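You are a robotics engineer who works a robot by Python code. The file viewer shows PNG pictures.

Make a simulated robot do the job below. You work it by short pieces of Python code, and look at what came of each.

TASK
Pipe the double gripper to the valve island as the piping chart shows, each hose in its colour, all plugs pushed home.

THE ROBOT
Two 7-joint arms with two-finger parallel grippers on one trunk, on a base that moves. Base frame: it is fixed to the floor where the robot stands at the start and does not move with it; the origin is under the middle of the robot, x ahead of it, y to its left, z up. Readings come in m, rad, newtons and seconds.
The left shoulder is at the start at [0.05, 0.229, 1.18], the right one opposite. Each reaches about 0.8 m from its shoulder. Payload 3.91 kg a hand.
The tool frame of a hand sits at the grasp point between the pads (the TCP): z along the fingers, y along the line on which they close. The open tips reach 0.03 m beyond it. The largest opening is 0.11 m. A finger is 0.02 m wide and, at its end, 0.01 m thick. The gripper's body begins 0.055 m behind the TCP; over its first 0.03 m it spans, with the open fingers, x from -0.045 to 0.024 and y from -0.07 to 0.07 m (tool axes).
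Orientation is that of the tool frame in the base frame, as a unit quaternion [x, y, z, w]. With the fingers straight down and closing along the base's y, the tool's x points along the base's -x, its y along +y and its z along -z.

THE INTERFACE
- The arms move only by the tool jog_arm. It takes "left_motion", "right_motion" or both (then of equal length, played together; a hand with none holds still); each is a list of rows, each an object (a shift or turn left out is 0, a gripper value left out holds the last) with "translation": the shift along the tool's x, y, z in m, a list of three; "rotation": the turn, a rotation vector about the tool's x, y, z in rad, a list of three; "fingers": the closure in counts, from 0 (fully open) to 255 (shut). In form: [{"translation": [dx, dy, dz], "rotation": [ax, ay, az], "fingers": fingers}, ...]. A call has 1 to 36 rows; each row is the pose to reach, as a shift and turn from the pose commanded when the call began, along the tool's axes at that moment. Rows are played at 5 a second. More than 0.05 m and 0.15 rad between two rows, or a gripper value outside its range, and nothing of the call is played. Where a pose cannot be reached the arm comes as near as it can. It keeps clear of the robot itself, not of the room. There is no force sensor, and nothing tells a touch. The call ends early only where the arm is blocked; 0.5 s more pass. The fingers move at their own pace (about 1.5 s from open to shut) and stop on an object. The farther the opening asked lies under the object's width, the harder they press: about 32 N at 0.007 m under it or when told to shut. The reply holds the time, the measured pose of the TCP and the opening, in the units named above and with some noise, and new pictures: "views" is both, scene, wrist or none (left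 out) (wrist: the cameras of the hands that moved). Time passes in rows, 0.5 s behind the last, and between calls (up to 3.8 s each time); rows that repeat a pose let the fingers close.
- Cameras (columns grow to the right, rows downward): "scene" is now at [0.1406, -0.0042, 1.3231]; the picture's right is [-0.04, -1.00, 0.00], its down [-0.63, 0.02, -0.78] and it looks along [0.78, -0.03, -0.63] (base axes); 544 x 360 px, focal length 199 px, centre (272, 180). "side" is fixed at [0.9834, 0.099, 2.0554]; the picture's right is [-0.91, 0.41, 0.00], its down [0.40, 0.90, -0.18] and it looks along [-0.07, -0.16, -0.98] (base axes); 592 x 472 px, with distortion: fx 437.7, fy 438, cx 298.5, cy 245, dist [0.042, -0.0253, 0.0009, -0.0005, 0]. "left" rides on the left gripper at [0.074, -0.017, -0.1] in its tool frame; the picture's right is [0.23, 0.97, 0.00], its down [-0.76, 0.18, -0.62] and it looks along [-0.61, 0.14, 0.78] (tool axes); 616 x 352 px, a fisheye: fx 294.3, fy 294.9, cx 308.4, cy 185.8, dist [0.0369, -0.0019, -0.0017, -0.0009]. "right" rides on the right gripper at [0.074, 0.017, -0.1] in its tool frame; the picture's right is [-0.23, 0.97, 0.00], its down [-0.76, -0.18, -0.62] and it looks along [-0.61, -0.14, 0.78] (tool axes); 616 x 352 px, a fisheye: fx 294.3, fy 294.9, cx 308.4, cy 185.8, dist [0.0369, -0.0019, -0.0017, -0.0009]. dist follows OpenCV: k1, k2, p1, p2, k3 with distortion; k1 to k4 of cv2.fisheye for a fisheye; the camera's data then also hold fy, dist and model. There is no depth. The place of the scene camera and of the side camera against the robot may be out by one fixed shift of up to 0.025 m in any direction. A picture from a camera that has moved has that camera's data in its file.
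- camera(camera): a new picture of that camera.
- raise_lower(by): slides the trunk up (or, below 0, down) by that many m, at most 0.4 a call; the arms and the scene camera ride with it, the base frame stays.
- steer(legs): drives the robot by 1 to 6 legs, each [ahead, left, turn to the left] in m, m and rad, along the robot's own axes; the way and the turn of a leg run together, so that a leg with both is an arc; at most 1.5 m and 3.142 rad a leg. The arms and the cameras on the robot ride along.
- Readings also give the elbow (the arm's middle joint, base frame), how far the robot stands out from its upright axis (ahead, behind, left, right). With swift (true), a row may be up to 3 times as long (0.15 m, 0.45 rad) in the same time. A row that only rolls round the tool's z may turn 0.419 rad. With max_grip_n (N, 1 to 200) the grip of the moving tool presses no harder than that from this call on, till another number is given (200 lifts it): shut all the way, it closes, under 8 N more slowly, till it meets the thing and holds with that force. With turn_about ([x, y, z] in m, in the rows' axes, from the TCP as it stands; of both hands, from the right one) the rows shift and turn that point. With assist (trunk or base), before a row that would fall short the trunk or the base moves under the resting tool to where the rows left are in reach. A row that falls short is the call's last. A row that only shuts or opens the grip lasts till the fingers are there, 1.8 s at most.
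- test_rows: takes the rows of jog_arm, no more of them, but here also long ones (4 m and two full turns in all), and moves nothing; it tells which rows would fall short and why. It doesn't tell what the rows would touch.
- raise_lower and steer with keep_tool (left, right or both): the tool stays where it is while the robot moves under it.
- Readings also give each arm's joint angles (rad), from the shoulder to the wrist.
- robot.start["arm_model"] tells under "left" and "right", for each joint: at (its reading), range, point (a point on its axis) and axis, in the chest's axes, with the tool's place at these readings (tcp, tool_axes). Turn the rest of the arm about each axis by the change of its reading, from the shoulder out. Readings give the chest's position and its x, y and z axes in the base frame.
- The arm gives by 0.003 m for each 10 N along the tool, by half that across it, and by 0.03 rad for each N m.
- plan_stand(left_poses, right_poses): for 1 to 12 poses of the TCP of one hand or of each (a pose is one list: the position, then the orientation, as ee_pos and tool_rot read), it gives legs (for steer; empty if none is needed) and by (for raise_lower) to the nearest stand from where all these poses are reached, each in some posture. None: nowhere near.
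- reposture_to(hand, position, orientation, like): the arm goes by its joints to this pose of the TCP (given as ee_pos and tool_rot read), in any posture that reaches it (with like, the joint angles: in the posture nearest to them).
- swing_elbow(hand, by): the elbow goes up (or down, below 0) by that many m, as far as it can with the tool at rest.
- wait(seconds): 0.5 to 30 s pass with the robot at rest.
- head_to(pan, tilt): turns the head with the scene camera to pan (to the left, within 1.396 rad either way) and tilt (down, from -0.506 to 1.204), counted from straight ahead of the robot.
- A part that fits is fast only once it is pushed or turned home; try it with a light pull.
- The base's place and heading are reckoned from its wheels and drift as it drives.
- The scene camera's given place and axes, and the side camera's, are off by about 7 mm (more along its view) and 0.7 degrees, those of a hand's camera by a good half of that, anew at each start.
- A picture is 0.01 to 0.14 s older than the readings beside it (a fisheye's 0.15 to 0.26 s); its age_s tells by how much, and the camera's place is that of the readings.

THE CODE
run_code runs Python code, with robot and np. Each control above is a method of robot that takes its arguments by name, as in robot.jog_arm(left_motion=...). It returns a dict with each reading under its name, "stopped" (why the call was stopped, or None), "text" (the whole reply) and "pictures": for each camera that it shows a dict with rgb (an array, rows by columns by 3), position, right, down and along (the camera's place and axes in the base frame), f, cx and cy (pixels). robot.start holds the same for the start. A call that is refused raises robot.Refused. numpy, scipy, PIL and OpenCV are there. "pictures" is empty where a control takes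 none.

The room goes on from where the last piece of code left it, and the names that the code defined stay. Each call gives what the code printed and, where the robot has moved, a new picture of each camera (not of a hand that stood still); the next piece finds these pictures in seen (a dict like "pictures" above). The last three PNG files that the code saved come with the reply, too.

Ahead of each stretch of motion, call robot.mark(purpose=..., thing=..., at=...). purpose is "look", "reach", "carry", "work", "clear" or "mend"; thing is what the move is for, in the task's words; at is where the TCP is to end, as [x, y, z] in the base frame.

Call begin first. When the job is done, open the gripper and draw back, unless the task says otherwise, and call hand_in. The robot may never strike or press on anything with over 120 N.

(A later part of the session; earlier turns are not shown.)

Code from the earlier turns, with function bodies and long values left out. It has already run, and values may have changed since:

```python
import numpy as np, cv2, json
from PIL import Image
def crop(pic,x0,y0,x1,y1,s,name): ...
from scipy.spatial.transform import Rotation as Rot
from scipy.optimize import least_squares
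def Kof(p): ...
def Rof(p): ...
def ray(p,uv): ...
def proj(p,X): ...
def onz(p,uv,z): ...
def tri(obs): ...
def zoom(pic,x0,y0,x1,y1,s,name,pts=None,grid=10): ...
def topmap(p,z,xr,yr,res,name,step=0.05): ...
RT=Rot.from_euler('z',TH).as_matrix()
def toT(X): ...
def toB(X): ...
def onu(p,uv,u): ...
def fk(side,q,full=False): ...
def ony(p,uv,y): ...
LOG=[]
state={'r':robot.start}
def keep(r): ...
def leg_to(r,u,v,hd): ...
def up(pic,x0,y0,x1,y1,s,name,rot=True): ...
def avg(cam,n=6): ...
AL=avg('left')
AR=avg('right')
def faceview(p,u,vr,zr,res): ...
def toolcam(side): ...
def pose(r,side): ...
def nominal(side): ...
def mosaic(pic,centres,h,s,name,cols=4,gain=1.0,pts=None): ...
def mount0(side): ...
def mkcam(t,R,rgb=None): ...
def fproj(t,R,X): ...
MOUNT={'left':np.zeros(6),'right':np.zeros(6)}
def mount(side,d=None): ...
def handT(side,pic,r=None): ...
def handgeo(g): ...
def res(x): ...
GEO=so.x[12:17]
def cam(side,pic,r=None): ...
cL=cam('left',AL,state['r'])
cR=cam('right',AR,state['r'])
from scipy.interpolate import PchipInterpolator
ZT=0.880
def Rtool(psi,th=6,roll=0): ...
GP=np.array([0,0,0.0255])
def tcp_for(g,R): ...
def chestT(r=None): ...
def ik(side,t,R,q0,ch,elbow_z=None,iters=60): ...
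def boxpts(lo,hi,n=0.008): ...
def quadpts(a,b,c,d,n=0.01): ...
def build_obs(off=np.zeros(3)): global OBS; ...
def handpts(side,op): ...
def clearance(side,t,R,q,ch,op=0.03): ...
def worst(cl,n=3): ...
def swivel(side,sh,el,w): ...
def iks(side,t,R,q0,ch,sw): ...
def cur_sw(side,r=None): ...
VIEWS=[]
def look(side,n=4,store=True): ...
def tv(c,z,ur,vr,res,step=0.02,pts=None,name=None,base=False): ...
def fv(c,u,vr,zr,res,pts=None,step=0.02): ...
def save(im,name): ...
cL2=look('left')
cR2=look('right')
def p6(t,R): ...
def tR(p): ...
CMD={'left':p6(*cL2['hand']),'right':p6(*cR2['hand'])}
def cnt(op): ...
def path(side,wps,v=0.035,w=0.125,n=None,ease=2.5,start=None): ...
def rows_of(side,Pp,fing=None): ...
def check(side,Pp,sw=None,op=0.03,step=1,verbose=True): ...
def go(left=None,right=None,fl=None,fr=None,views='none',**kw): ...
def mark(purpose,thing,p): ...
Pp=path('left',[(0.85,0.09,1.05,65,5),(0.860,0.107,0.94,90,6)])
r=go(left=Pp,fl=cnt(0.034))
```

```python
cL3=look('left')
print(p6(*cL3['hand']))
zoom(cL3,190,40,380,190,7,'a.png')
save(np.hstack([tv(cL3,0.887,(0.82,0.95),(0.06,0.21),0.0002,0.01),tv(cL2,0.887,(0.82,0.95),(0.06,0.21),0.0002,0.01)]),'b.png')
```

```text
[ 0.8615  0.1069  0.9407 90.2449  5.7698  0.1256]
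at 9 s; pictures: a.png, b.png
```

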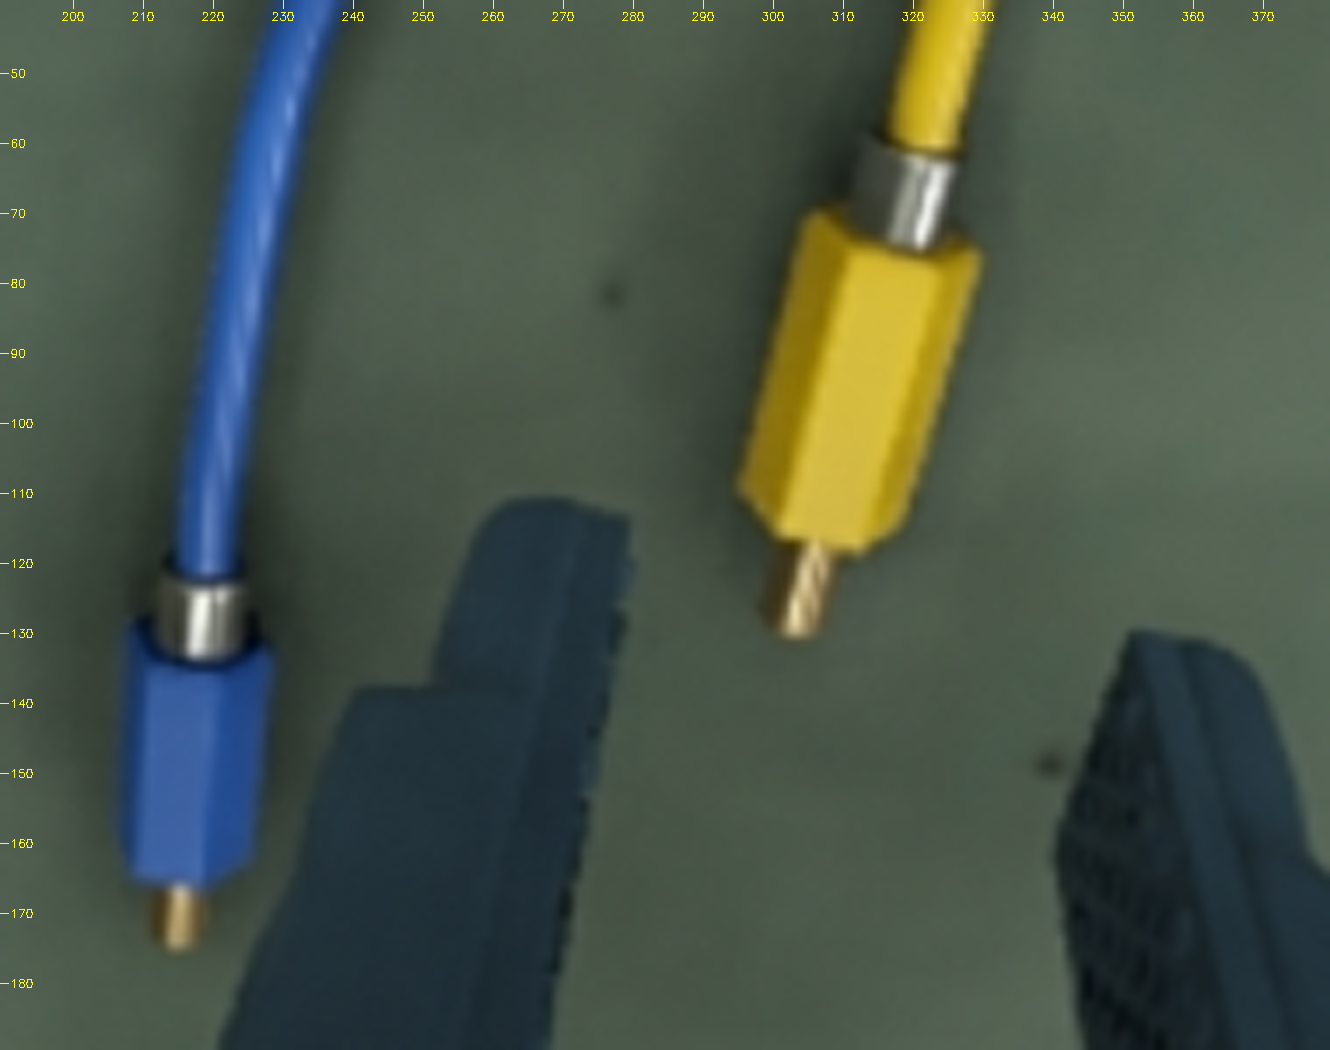

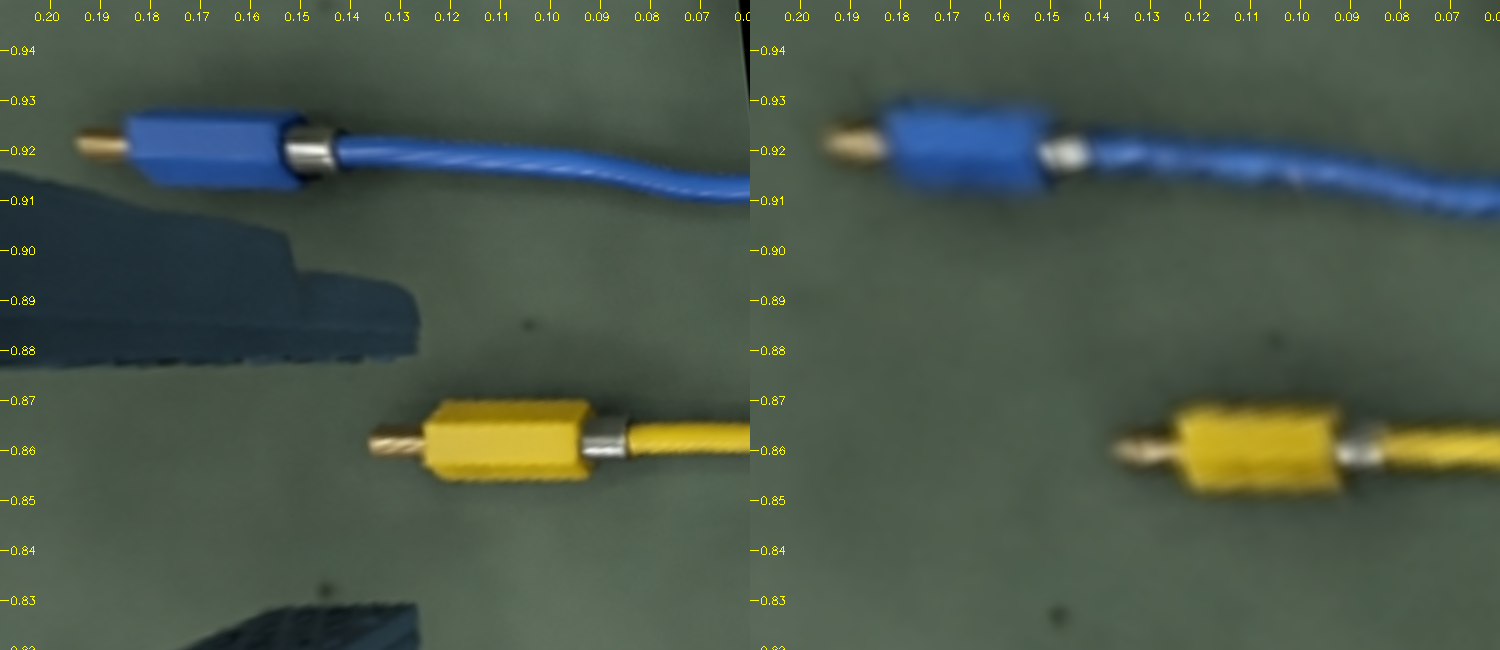

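```python
from scipy.ndimage import map_coordinates, gaussian_filter
from scipy.optimize import minimize
def spot(c,X,z=ZT,h=0.006):
    "dark speck near X on the plane z -> pixel"
    res=0.0002; X=np.array(X,float)
    for it in range(2):
        a=np.arange(-h,h+1e-9,res); U,V=np.meshgrid(X[0]+a,X[1]+a,indexing='ij')
        uv=proj(c,np.c_[U.ravel(),V.ravel(),np.full(U.size,z)])
        g=map_coordinates(c['rgb'].astype(float).mean(2),[uv[:,1],uv[:,0]],order=3).reshape(U.shape)
        d=gaussian_filter(g,15)-gaussian_filter(g,4); i,j=np.unravel_index(d.argmax(),d.shape)
        w=np.clip(d-d.max()*0.5,0,None)*(np.hypot(U-U[i,j],V-V[i,j])<0.003)
        X=np.array([(U*w).sum()/w.sum(),(V*w).sum()/w.sum()])
    return proj(c,[X[0],X[1],z]),X,d.max()
for X in [(0.885,0.108),(0.831,0.150)]:
    a=spot(cL2,X);b=spot(cL3,X); print(a[1:],b[1:],tri([(cL2,a[0]),(cL3,b[0])]))
# plug model: origin at body centre, x towards the tip
PL=dict(L=0.030,R=0.008,SL=0.015,SR=0.003,FL=0.008,FR=0.005)
def plug_edges(t,R,campos,roll=0.0,pl=None):
    pl=pl or PL; L,Rr_=pl['L'],pl['R']; cl=R.T@(campos-t); E=[]
    an=roll+np.arange(6)*np.pi/3; V=np.c_[np.zeros(6),np.cos(an),np.sin(an)]*Rr_
    Nn=np.c_[np.zeros(6),np.cos(an+np.pi/6),np.sin(an+np.pi/6)]
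    vis=(Nn@cl>Rr_*0.866); ex=np.array([L/2,0,0])
    for i in range(6):
        if vis[i] or vis[i-1]: E.append((V[i]-ex,V[i]+ex,'sil' if vis[i]!=vis[i-1] else 'in'))
        if vis[i]:
            E.append((V[i]+ex,V[(i+1)%6]+ex,'front')); E.append((V[i]-ex,V[(i+1)%6]-ex,'rear'))
    d=np.array([0,cl[1],cl[2]]);d/=np.linalg.norm(d); s=np.cross([1,0,0],d)
    hid=max(0,(0.0069)*(L/2-cl[0])/np.hypot(cl[1],cl[2]))
    for sg in(-1,1):
        E.append((np.array([L/2+min(hid,0.012),0,0])+sg*s*pl['SR'],np.array([L/2+pl['SL'],0,0])+sg*s*pl['SR'],'stem'))
        E.append((np.array([-L/2,0,0])+sg*s*pl['FR'],np.array([-L/2-pl['FL'],0,0])+sg*s*pl['FR'],'ferr'))
    aa=np.linspace(-1.2,1.2,5); tip=[np.array([L/2+pl['SL'],0,0])+pl['SR']*(np.cos(a)*d+np.sin(a)*s) for a in aa]
    E+=[(a,b,'tip') for a,b in zip(tip[:-1],tip[1:])]
    return [(t+R@a,t+R@b,k) for a,b,k in E]
def draw(c,E,box,s,name=None,pts=None):
    x0,y0,x1,y1=[int(x) for x in box]; x0=max(0,x0);y0=max(0,y0)
    im=cv2.resize(np.ascontiguousarray(c['rgb'][y0:y1,x0:x1]),None,fx=s,fy=s,interpolation=cv2.INTER_CUBIC)
    for a,b,k in E:
        uv=(proj(c,np.linspace(a,b,4))-[x0,y0]+.5)*s
        cv2.polylines(im,[np.round(uv*8).astype(np.int32)],False,(255,0,255) if k!='port' else (0,255,255),1,cv2.LINE_AA,3)
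    if pts is not None:
        for q in np.array(pts).reshape(-1,3):
            uv=(proj(c,q)-[x0,y0]+.5)*s; cv2.drawMarker(im,(int(round(uv[0])),int(round(uv[1]))),(255,0,0),cv2.MARKER_CROSS,9,1)
    for x in range((x0//10+1)*10,x1,10):
        X=int((x-x0+.5)*s); cv2.line(im,(X,0),(X,6),(255,255,0),1); cv2.putText(im,str(x),(X-12,17),0,0.35,(255,255,0),1)
    for y in range((y0//10+1)*10,y1,10):
        Y=int((y-y0+.5)*s); cv2.line(im,(0,Y),(6,Y),(255,255,0),1); cv2.putText(im,str(y),(8,Y+4),0,0.35,(255,255,0),1)
    if name: save(im,name)
    return im
def escore(c,E,sig,kinds=None,mask=None):
    key='g%.1f'%sig
    if key not in c: c[key]=np.stack([gaussian_filter(c['rgb'][...,k].astype(float),sig) for k in range(3)])
    G=c[key]; A=[];Nn=[];W=[]
    for a,b,k in E:
        if kinds and k not in kinds: continue
        n=max(2,int(np.linalg.norm(b-a)/0.0015)); s=(np.arange(n)+.5)/n
        uv=proj(c,a+np.outer(s,b-a)); d=uv[-1]-uv[0]; ln=np.linalg.norm(d)+1e-9
        A.append(uv);Nn.append(np.tile([-d[1]/ln,d[0]/ln],(n,1)));W.append(np.full(n,np.linalg.norm(b-a)/n*(2 if k=='tip' else 1)))
    A=np.vstack(A);Nn=np.vstack(Nn);W=np.concatenate(W)
    f=lambda Q:np.stack([map_coordinates(G[k],[Q[:,1],Q[:,0]],order=1,mode='nearest') for k in range(3)])
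    g=np.linalg.norm(f(A+.7*Nn)-f(A-.7*Nn),axis=0)
    if mask is not None: W=W*mask(A)
    return (np.sqrt(g+2)*W).sum()*100
def fit_table(c,g0,psi0,z=None,free_z=False):
    z=ZT+0.0069 if z is None else z
    def mk(x): return np.array([g0[0]+x[0]*1e-3,g0[1]+x[1]*1e-3,z+(x[3]*1e-3 if free_z else 0)]),Rot.from_euler('z',psi0+x[2]*2,degrees=True).as_matrix()
    x=np.zeros(4 if free_z else 3)
    for sig,st in((3.0,2.5),(1.5,1.),(0.7,0.4)):
        so=minimize(lambda x:-escore(c,plug_edges(*mk(x),c['position']),sig),x,method='Nelder-Mead',options=dict(initial_simplex=np.vstack([x,x+st*np.eye(len(x))]),xatol=0.02,fatol=0.01)); x=so.x
    t,R=mk(x); return t,psi0+x[2]*2,plug_edges(t,R,c['position']),-so.fun
t,ps,E,sc=fit_table(cL3,(0.862,0.1065),90); print(t,ps,sc)
t2,ps2,E2,sc=fit_table(cL3,(0.921,0.166),90); print(t2,ps2,sc)
print(fit_table(cL3,(0.862,0.1065),90,free_z=True)[:2],fit_table(cL2,(0.860,0.107),90)[:2],fit_table(cL2,(0.920,0.167),90)[:2])
draw(cL3,E+E2,(190,40,380,190),7,'a.png');
```

```text
(array([0.8839, 0.1073]), np.float64(6.8245690854953125)) (array([0.8852, 0.1075]), np.float64(10.170840180931705)) (array([0.8851, 0.1087, 0.8766]), [array([0.2, 0.2]), array([ 0.3, -0.4])])
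(array([0.8281, 0.1513]), np.float64(15.15522063431338)) (array([0.8251, 0.1469]), np.float64(16.158235889626546)) (array([0.8265, 0.1481, 0.882 ]), [array([-1. , -1.1]), array([-2.1,  2.5])])
[0.8621 0.106  0.8869] 89.76704512759477 138.0326076259591
[0.9203 0.1625 0.8869] 90.47212406175473 112.41965421516755
(array([0.8613, 0.1098, 0.88  ]), np.float64(89.63133971615117)) (array([0.8604, 0.1062, 0.8869]), np.float64(90.78755172732141)) (array([0.9204, 0.1636, 0.8869]), np.float64(88.26773079512648))
at 9 s; pictures: a.png
```

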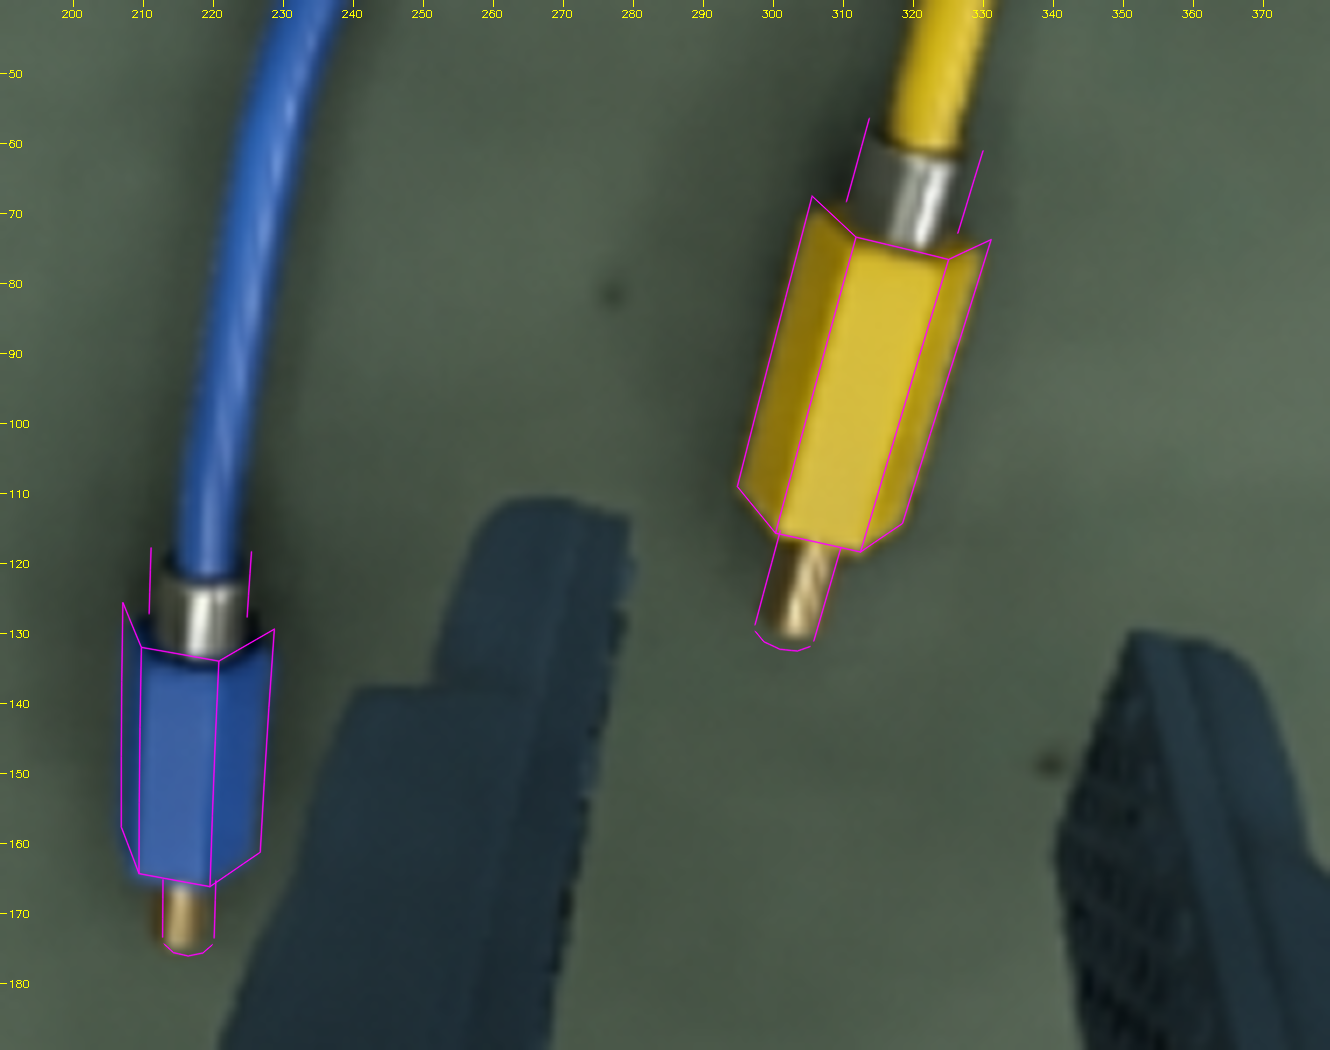

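```python
def port_px(c,X,h=0.004,ret=False):
    res=0.00025; a=np.arange(-0.012-h,0.012+h+1e-9,res); X=np.array(X,float)
    V,Z=np.meshgrid(X[1]+a,X[2]+a,indexing='ij'); uv=proj(c,np.c_[np.full(V.size,X[0]),V.ravel(),Z.ravel()])
    g=map_coordinates(c['rgb'].astype(float).mean(2),[uv[:,1],uv[:,0]],order=3,mode='nearest').reshape(V.shape).astype(np.float32)
    b=np.arange(-0.012,0.012+1e-9,res); rr=np.hypot(*np.meshgrid(b,b))
    T_=(-np.exp(-((rr-0.0072)/0.0013)**2)+0.7*np.exp(-((rr-0.0102)/0.0012)**2)).astype(np.float32)
    m=cv2.matchTemplate(g,T_,cv2.TM_CCOEFF_NORMED); i,j=np.unravel_index(m.argmax(),m.shape)
    di=dj=0
    if 0<i<m.shape[0]-1 and 0<j<m.shape[1]-1:
        di=0.5*(m[i-1,j]-m[i+1,j])/(m[i-1,j]-2*m[i,j]+m[i+1,j]); dj=0.5*(m[i,j-1]-m[i,j+1])/(m[i,j-1]-2*m[i,j]+m[i,j+1])
    Y=X+[0,-h+(i+di)*res,-h+(j+dj)*res]
    return proj(c,Y),Y,float(m.max())
NAMES=['A','B','C','D','E','G1','G2','G3','G4','G5']
WP=np.array([0.9365,0.0175,0.0,0.921,-0.240,0.0,0.0,ZT,0.04])  # uA, vA, yaw, z, gap to G1, du G, dz G, table z, pitch
def ports(w=None):
    w=WP if w is None else w
    s=np.r_[-w[8]*np.arange(5),w[4]-w[8]*np.arange(5)]; du=np.r_[np.zeros(5),np.full(5,w[5])]; dz=np.r_[np.zeros(5),np.full(5,w[6])]
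    return np.c_[w[0]-np.sin(w[2])*s+du,w[1]+np.cos(w[2])*s,w[3]+dz]
for c,side,raw in ((cL,'left',AL),(cR,'right',AR)):
    c['side']=side; c['hand']=handT(side,raw,LOG[1]); c['stand']=0; c['raw']=raw
for c in (cL2,cR2,cL3): c['stand']=1
VIEWS[:]=[cL,cR,cL2,cR2,cL3]
for c in VIEWS: c['obs']={}
def add_ports(c,names,h=0.005,thr=0.45):
    Pn=ports()
    for n in names:
        uv,Y,m=port_px(c,Pn[NAMES.index(n)],h)
        ok=m>thr
        if ok: c['obs'][n]=uv
        print(n,np.round((Y-Pn[NAMES.index(n)])*1e3,1)[1:],'%.2f'%m,'' if ok else 'X',end=' | ')
    print()
add_ports(cL,['A','B','C','D','E','G2','G3','G4','G5'],0.006);add_ports(cR,['D','G3','G4','G5'],0.006)
add_ports(cL2,NAMES,0.006);add_ports(cR2,['A','B','C','D','E','G3','G4','G5'],0.006)
save(np.hstack([tv(c,ZT,(0.72,1.1),(0.04,0.28),0.0005) for c in (cL,cL2,cL3)]),'a.png')
```

```text
A [ 1.6 -3.3] 0.52  | B [ 1.4 -2.7] 0.51  | C [ 1.3 -1.7] 0.55  | D [ 1.5 -1.3] 0.56  | E [ 1.7 -0.7] 0.55  | G2 [3.  0.7] 0.52  | G3 [3.7 1.1] 0.55  | G4 [4.3 2.1] 0.53  | G5 [5.  2.1] 0.51  | 
D [2.1 1.5] 0.43 X | G3 [1.8 3. ] 0.46  | G4 [1.7 3.7] 0.48  | G5 [2.3 4. ] 0.48  | 
A [-1.7  2.2] 0.50  | B [-1.3  2.2] 0.49  | C [-1.2  2.8] 0.50  | D [-0.3  4.1] 0.52  | E [0.3 4.6] 0.53  | G1 [2.1 5.7] 0.50  | G2 [2.5 6. ] 0.53  | G3 [4. 6.] 0.49  | G4 [4.7 6. ] 0.49  | G5 [5.5 6. ] 0.48  | 
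A [0.3 0.2] 0.43 X | B [-0.3  0.7] 0.42 X | C [-1.2  1.7] 0.44 X | D [-1.4  2.1] 0.45  | E [-2.3  3.2] 0.44 X | G3 [-1.3  5.7] 0.47  | G4 [-1.2  6. ] 0.47  | G5 [-0.7  6. ] 0.45 X |
at 9 s; pictures: a.png
```

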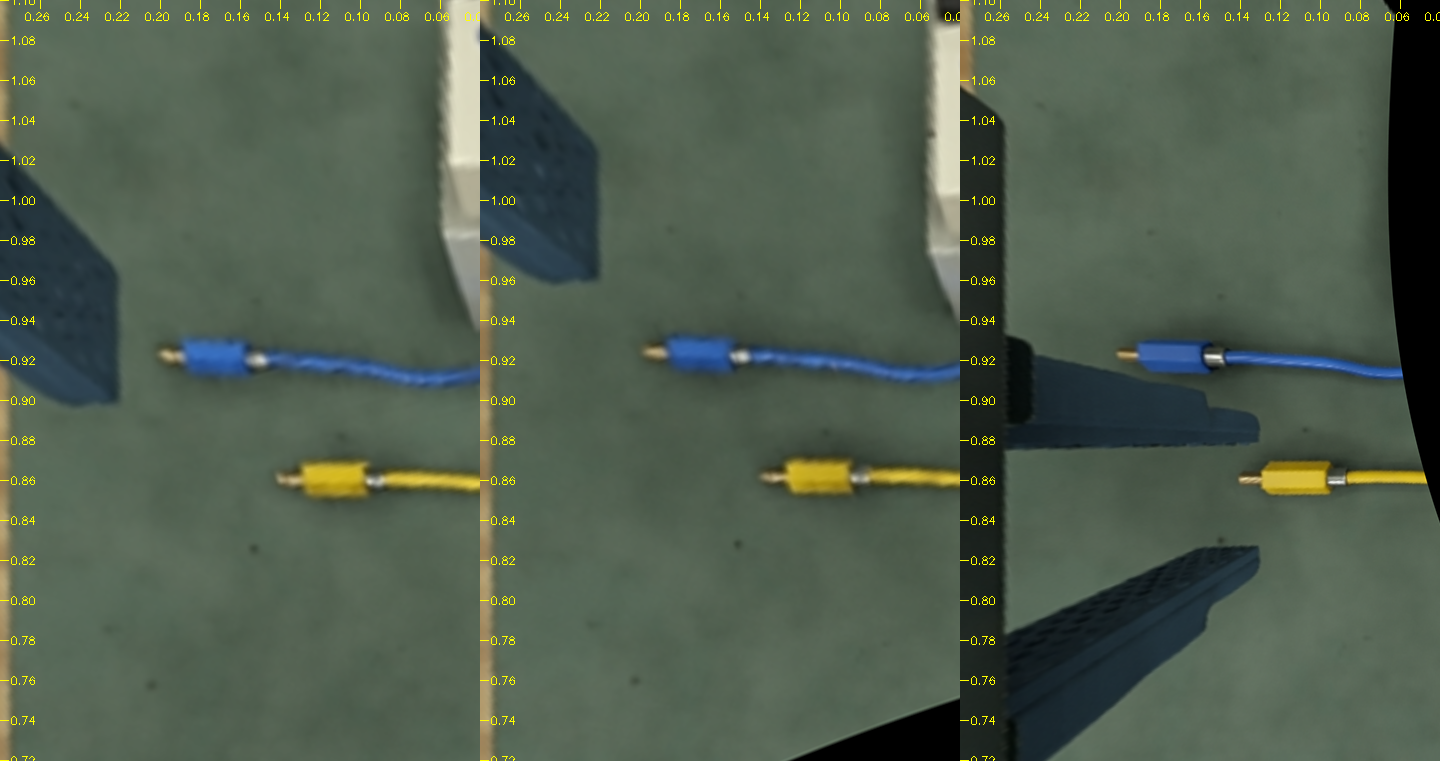

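```python
WP[2]=0.008
for c in VIEWS: c['obs']={}
add_ports(cL,['A','B','C','D','E','G2','G3','G4','G5'],0.007,0.4);add_ports(cR,['D','G3','G4','G5'],0.007,0.4)
add_ports(cL2,NAMES,0.007,0.4);add_ports(cR2,['A','B','C','D','E','G3','G4','G5'],0.007,0.4)
SPOTS={}
def add_spot(c,n,X,h=0.004):
    uv,Y,d=spot(c,X,WP[7],h); c['obs'][n]=uv; SPOTS.setdefault(n,Y); print(n,np.round(Y,4),'%.1f'%d,end=' | ')
for c,lst in ((cL,[('s1',(0.882,0.109)),('s2',(0.826,0.153)),('s3',(0.949,0.152)),('s4',(0.757,0.204)),('s5',(0.9756,-0.4886))]),(cL2,[('s1',(0.884,0.107)),('s2',(0.828,0.151)),('s3',(0.952,0.15)),('s4',(0.76,0.202)),('s6',(0.985,0.185)),('s5',(0.978,-0.489))]),(cL3,[('s1',(0.885,0.1075)),('s3',(0.952,0.15)),('s6',(0.985,0.184))]),(cR,[('s5',(0.9756,-0.4886))]),(cR2,[('s5',(0.977,-0.491))])):
    for n,X in lst: add_spot(c,n,X)
    print()
cL3['obs']['s2']=np.array([339.3,148.7])
STAND={0:np.zeros(3),1:np.zeros(3)}; REF=1
def ba(views,verbose=True,sp=0.0006,sr=0.001):
    global WP,GEO
    sn=sorted(SPOTS); st=[k for k in STAND if k!=REF]; nv=len(views)
    x0=np.r_[MOUNT['left'],MOUNT['right'],GEO,WP,np.array([SPOTS[n] for n in sn]).ravel(),np.array([STAND[k] for k in st]).ravel(),np.zeros(6*nv)]
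    o1=26;o2=o1+2*len(sn);o3=o2+3*len(st)
    def campose(x,i):
        c=views[i]; t,R=c['hand']; d=x[o3+6*i:o3+6*i+6]; t=t+d[:3]; R=Rot.from_rotvec(d[3:]).as_matrix()@R
        if c['stand']!=REF:
            s=x[o2+3*st.index(c['stand']):][:3]; Q=Rot.from_euler('z',s[2]).as_matrix(); o=np.array([0.4,-0.24,0]); t=Q@(t-o)+o+[s[0],s[1],0]; R=Q@R
        tm,Rm=mount(c['side'],x[0:6] if c['side']=='left' else x[6:12]); return t+R@tm,R@Rm
    def f(x,parts=False):
        out=[res(x[:17])]; w=x[17:26]; Pn=ports(w); D_={n:Pn[i] for i,n in enumerate(NAMES)}
        D_.update({n:np.r_[x[o1+2*i:o1+2*i+2],w[7]] for i,n in enumerate(sn)}); pr=[]
        for i,c in enumerate(views):
            if c['obs']:
                t,R=campose(x,i); e=fproj(t,R,[D_[n] for n in c['obs']])-np.array(list(c['obs'].values())); out.append(e.ravel()/0.4); pr.append(e)
            d=x[o3+6*i:o3+6*i+6]; out+=[d[:3]/sp,d[3:]/sr]
        out.append([w[5]/0.0005,w[6]/0.0003,(w[8]-0.04)/0.0003]); out.append(x[o2:o3]/0.01)
        return pr if parts else np.concatenate(out)
    so=least_squares(f,x0,loss='soft_l1',x_scale=1e-3); x=so.x; sd=np.sqrt(np.diag(np.linalg.pinv(so.jac.T@so.jac)))
    MOUNT['left']=x[:6];MOUNT['right']=x[6:12];GEO=x[12:17];WP=x[17:26]
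    for i,n in enumerate(sn): SPOTS[n]=x[o1+2*i:o1+2*i+2]
    for i,k in enumerate(st): STAND[k]=x[o2+3*i:o2+3*i+3]
    for i,c in enumerate(views):
        t,R=campose(x,i); c['position']=t; c['right'],c['down'],c['along']=R.T; c['dh']=x[o3+6*i:o3+6*i+6]
    if verbose:
        print('mount',x[:6],x[6:12],'\n sd',sd[:12],'\nWP',WP,'\n sd',sd[17:26],'\nstand',STAND)
        for c,e in zip([c for c in views if c['obs']],f(x,True)): print(c['side'],len(e),'rms %.2f'%np.sqrt((e**2).mean()),np.round(c['dh']*1e3,1))
ba(VIEWS)
```

```text
A [ 1.6 -3.3] 0.52  | B [ 1.5 -3.3] 0.51  | C [ 1.2 -2.8] 0.55  | D [ 1.2 -2.9] 0.56  | E [ 1.2 -2.8] 0.55  | G2 [ 1.  -3.1] 0.52  | G3 [ 1.  -3.2] 0.55  | G4 [ 0.7 -2.7] 0.52  | G5 [ 0.6 -3.1] 0.50  | 
D [3.  0.1] 0.43  | G3 [ 2.7 -0.6] 0.46  | G4 [ 2.4 -0.3] 0.48  | G5 [ 2.5 -0.5] 0.48  | 
A [-1.7  2.2] 0.50  | B [-1.3  1.5] 0.49  | C [-1.3  1.4] 0.50  | D [-0.6  2. ] 0.52  | E [-0.4  1.9] 0.52  | G1 [0.2 1.6] 0.50  | G2 [-0.1  1.3] 0.52  | G3 [1.  1.9] 0.52  | G4 [0.6 1. ] 0.52  | G5 [0.5 0.6] 0.52  | 
A [0.3 0.2] 0.43  | B [0.3 0.1] 0.42  | C [-0.3  0.5] 0.44  | D [-0.3  0.4] 0.45  | E [-0.9  0.9] 0.44  | G3 [-0.2  1.3] 0.46  | G4 [-0.5  1.3] 0.46  | G5 [-0.4  1.4] 0.46  | 
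s1 [0.8816 0.1093] 5.9 | s2 [0.8258 0.1532] 12.7 | s3 [0.9495 0.152 ] 4.3 | s4 [0.7575 0.2043] 8.9 | s5 [ 0.9739 -0.4866] 13.8 | 
s1 [0.8837 0.1072] 6.2 | s2 [0.8281 0.1513] 14.0 | s3 [0.9521 0.15  ] 3.7 | s4 [0.7598 0.2025] 11.0 | s6 [0.9853 0.185 ] 5.1 | s5 [ 0.9759 -0.4894] 14.1 | 
s1 [0.8851 0.1075] 9.8 | s3 [0.9517 0.1499] 6.6 | s6 [0.9839 0.1849] 6.7 | 
s5 [ 0.9758 -0.4883] 7.0 | 
s5 [ 0.9768 -0.4905] 10.1 | 
mount [-0.0041 -0.001   0.0013  0.0012 -0.001  -0.0079] [-0.0059  0.0001  0.007  -0.0026  0.0016 -0.0005] 
 sd [0.0004 0.0003 0.0003 0.0012 0.0024 0.0016 0.0003 0.0002 0.0003 0.0012 0.0024 0.0013] 
WP [ 0.9379  0.0173  0.0092  0.9187 -0.2404 -0.     -0.0001  0.875   0.0401] 
 sd [0.0008 0.0007 0.0022 0.0014 0.0006 0.0004 0.0003 0.0017 0.0001] 
stand {0: array([ 0.0012, -0.0025,  0.0001]), 1: array([0., 0., 0.])}
left 14 rms 0.09 [ 0.1  0.   0.6 -0.1 -0.3  0.1]
right 5 rms 0.13 [-0.1 -0.  -0.2 -0.2  0.3  0.1]
left 16 rms 0.16 [-0.2  0.2 -0.1 -0.1  0.1  0.4]
right 9 rms 0.10 [ 0.2 -0.  -0.2 -0.3 -0.1 -0.2]
left 4 rms 0.14 [ 0.  -0.2  0.1 -0.   0.1 -0.3]
at 9 s; pictures: none, as the robot has not moved
```

```python
ZT=WP[7]
for z in (0.880,0.882,0.884):
    print(z,[ (np.round(a[0],4),round(a[1],1),round(a[3],1)) for a in (fit_table(cL3,(0.8615,0.109),90,z),fit_table(cL2,(0.861,0.107),90,z))])
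t,ps,E,sc=fit_table(cL3,(0.8615,0.109),90)
t2,ps2,E2,sc=fit_table(cL3,(0.922,0.167),90); print(t,ps,t2,ps2)
draw(cL3,E+E2,(190,40,380,190),7,'a.png');
print(p6(*cL3['hand'])[:3]+cL3['dh'][:3]-CMD['left'][:3])
build_obs(np.array([0.002,0,-0.003]))
```

```text
0.88 [(array([0.8613, 0.1097, 0.88  ]), np.float64(89.7), np.float64(142.7)), (array([0.8615, 0.1094, 0.88  ]), np.float64(90.8), np.float64(157.7))]
0.882 [(array([0.8615, 0.1087, 0.882 ]), np.float64(89.7), np.float64(142.3)), (array([0.8612, 0.1088, 0.882 ]), np.float64(91.0), np.float64(157.6))]
0.884 [(array([0.8617, 0.1077, 0.884 ]), np.float64(89.7), np.float64(141.1)), (array([0.8606, 0.1081, 0.884 ]), np.float64(90.8), np.float64(157.4))]
[0.8615 0.1087 0.8819] 89.69923903431673 [0.9214 0.1679 0.8819] 89.11688916534321
[ 0.0015 -0.0003  0.0008]
at 9 s; pictures: a.png
```

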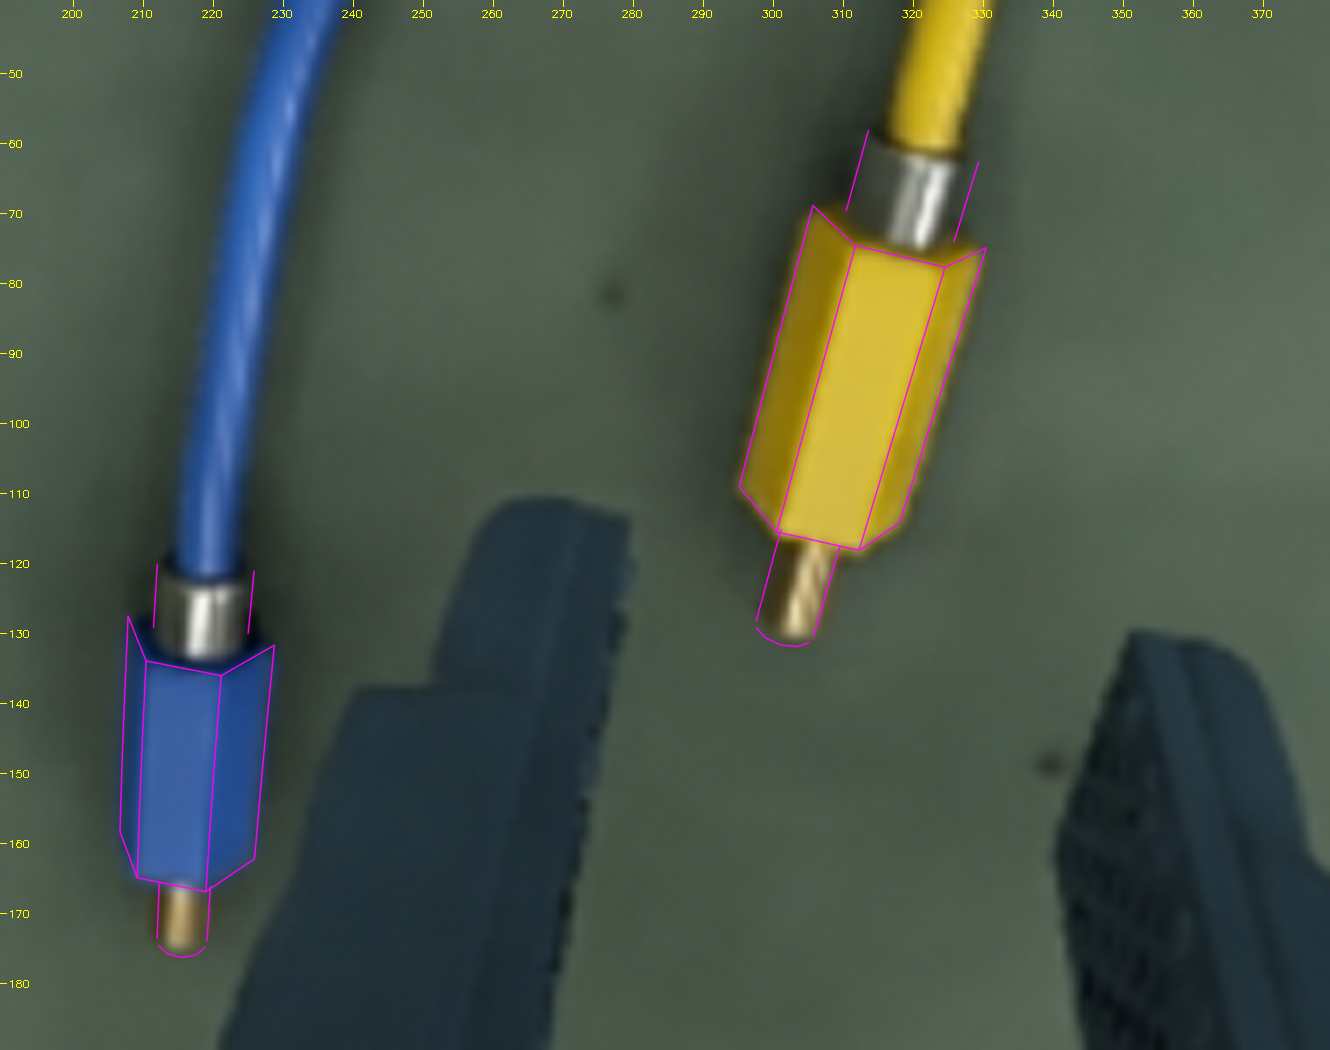

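```python
PL['SL']=0.014
g=(0.860,0.1073,0.8815,89.6,6)
Pp=path('left',[g],v=0.02); n=len(Pp)
mark('reach','yellow hose, valve-end plug',g)
r=go(left=list(Pp)+[Pp[-1]],fl=[cnt(0.034)]*n+[255])
c=look('left',store=False)
t,R=c['hand']; print(p6(t,R))
E=plug_edges(np.array([0.8615,0.1087,0.8819]),Rot.from_euler('z',89.7,degrees=True).as_matrix(),c['position'])
draw(c,E,(220,60,400,240),6,'a.png');
```

```text
left t 11.4 cmd [ 0.86    0.1073  0.8815 89.6     6.      0.    ] err mm/deg [ 0.3  0.1  3.5  0.   0.1 -0. ] open 0.0146 sw 83 elb [0.624 0.232 1.213]
chest z 1.2849
[ 0.8597  0.108   0.8856 89.7495  6.0078 -0.0538]
at 11 s; pictures: scene, left, side, a.png
```

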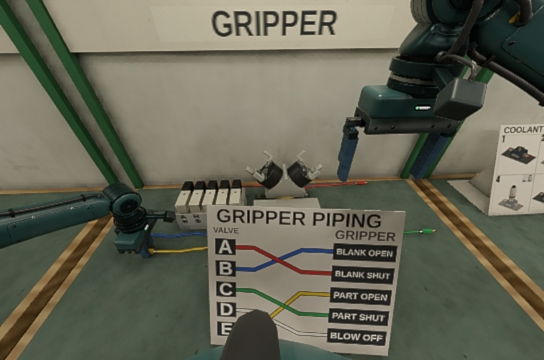

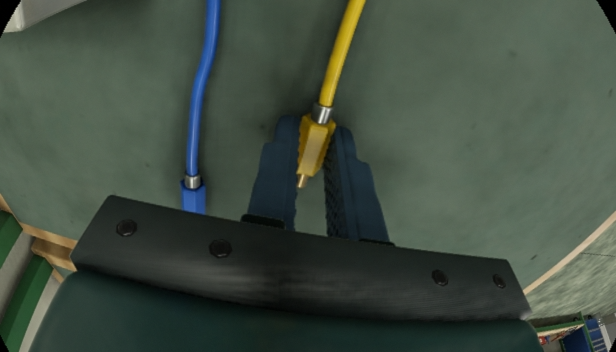

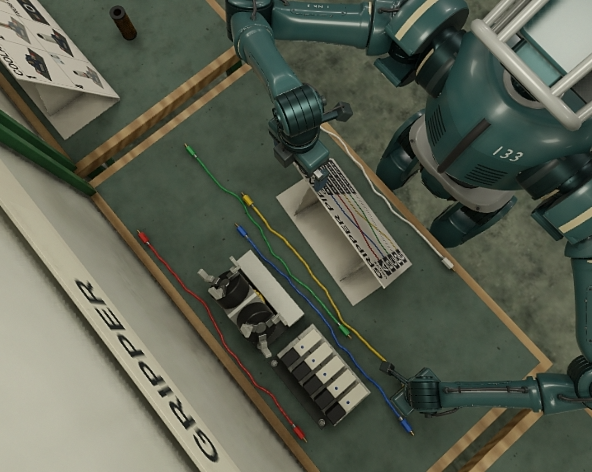

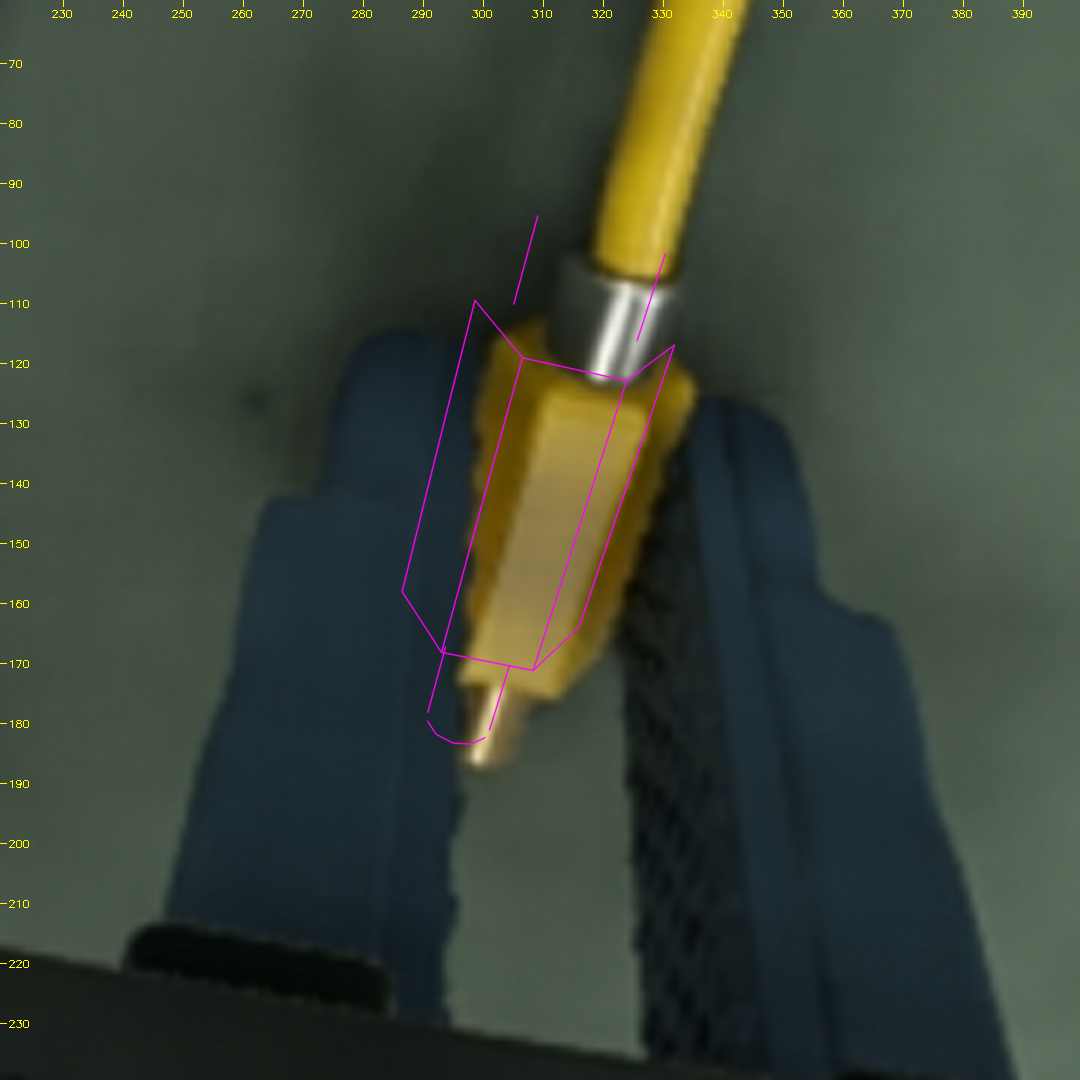

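```python
cL4=c; cL4['stand']=1; cL4['obs']={}
for n in ['s1','s3','s2']: print(n,proj(cL4,np.r_[SPOTS[n],ZT]))
print(state['r']['text'])
t,R=pose(state['r'],'left'); print('read',toT(t),'cam',handT('left',cL4['raw'])[0]); 
ch=chestT(); p,Rm=fk('left',state['r']['left_joint angles']); print('fk',ch[1]@p+ch[0])
zoom(cL4,120,20,420,220,5,'a.png',pts=[proj(cL4,np.r_[SPOTS[n],ZT]) for n in ['s1','s3','s2']])
def inhand_cam(c):
    tm,Rm=mount(c['side']); q=mkcam(tm,Rm,c['rgb']); q['side']=c['side']; return q
def plug_in_tool(x):
    "x: centre x,z (mm) in the tool frame, pitch (deg; 6 = level as picked up), y (mm), roll(deg), yaw(deg)"
    Rp=Rtool(0,x[2]).T@Rot.from_euler('z',x[5] if len(x)>5 else 0,degrees=True).as_matrix()
    return np.array([x[0],x[3],x[1]])*1e-3,Rp
def finger_mask(c,op):
    sg=-1 if c['side']=='left' else 1; q=inhand_cam(c); h=0.008
    B=np.array([[x,sg*y,z] for x in(-.0095,.0095) for y in(h-0.0003,h+.012) for z in np.linspace(-.05,.03,6)])
    m=np.ones(c['rgb'].shape[:2],np.uint8); cv2.fillConvexPoly(m,cv2.convexHull(np.round(proj(q,B)).astype(np.int32)),0)
    m=cv2.erode(m,np.ones((5,5),np.uint8)).astype(float)
    return lambda A:map_coordinates(m,[A[:,1],A[:,0]],order=1,mode='nearest')
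def fit_hand(c,x0=(-1.5,25.5,6,0,0),free=(0,1,2,3),name='b.png',show=True):
    q=inhand_cam(c); mk=finger_mask(c,0.016); x0=np.array(x0,float); free=list(free); sc=np.array([1,1,2,1,4,2.])[free]
    def full(y): x=x0.copy(); x[free]+=y*sc; return x
    def E_(x): t,R=plug_in_tool(x); return plug_edges(t,R,q['position'],np.radians(x[4]))
    y=np.zeros(len(free))
    for sig,st in((2.5,1.5),(1.3,.8),(0.7,0.4)):
        so=minimize(lambda y:-escore(q,E_(full(y)),sig,mask=mk),y,method='Nelder-Mead',options=dict(initial_simplex=np.vstack([y,y+st*np.eye(len(y))]),xatol=0.02,fatol=0.005)); y=so.x
    x=full(y); t,R=plug_in_tool(x)
    if show: draw(q,E_(x),(260,80,360,210),8,name)
    print('in hand',np.round(x,2),'score %.1f'%-so.fun,'tip',np.round((t+R[:,0]*(0.015+PL['SL']))*1e3,2))
    return x
fit_hand(cL4,free=(0,1,2),show=False);fit_hand(cL4,free=(0,1,3),show=False);fit_hand(cL4,free=(0,1,2,3,4),show=False)
xh=fit_hand(cL4)
```

```text
s1 [262.6743 123.3184]
s3 [148.5625 163.0748]
s2 [342.7414 199.4938]
t: 11.4
left_ee_pos: [0.7951, 0.3447, 0.9104]
left_tool_rot: [0.798, -0.6, -0.042, -0.032]
left_opening: 0.0146
left_joint angles: [1.201, 0.948, -1.641, 1.539, 1.265, -1.26, 2.222]
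left_elbow: [0.5321, 0.3999, 1.2131]
right_ee_pos: [0.858, -0.1884, 1.2446]
right_tool_rot: [-0.149, 0.989, 0.001, 0.0]
right_opening: 0.11
right_joint angles: [1.614, 0.812, -1.1, 2.026, -1.306, 2.002, -1.861]
right_elbow: [0.8404, -0.4598, 1.3038]
left joints allow a turn about the tool's z of: [5.236, -0.698]
trunk travel left (down, up): [-0.506, -0.003]
robot x, y, heading: [0.4504, -0.115, 0.296]
stands out: [0.524, 0.295, 0.532, 0.51]
chest position: [0.4477, -0.1177, 1.2849]
chest axes: [[0.9552, 0.2959, 0.0005], [-0.2959, 0.9552, 0.0003], [-0.0004, -0.0004, 1.0]]
head pan, tilt: [-0.038, 0.682]
read [0.8603 0.1047 0.9104] cam [0.8592 0.1061 0.9115]
fk [0.8612 0.1028 0.91  ]
in hand [ 0.15 24.86  6.7   0.    0.  ] score 80.5 tip [-28.65   0.    28.25]
in hand [-26.3   75.79   6.    11.87   0.  ] score 96.5 tip [-55.14  11.87  78.83]
in hand [-43.31 102.36 -58.08  14.44  25.02] score 102.0 tip [-58.64  14.44  77.74]
in hand [-10.63  42.93  -8.57   3.08   0.  ] score 82.5 tip [-39.31   3.08  38.61]
at 11 s; pictures: a.png, b.png
```

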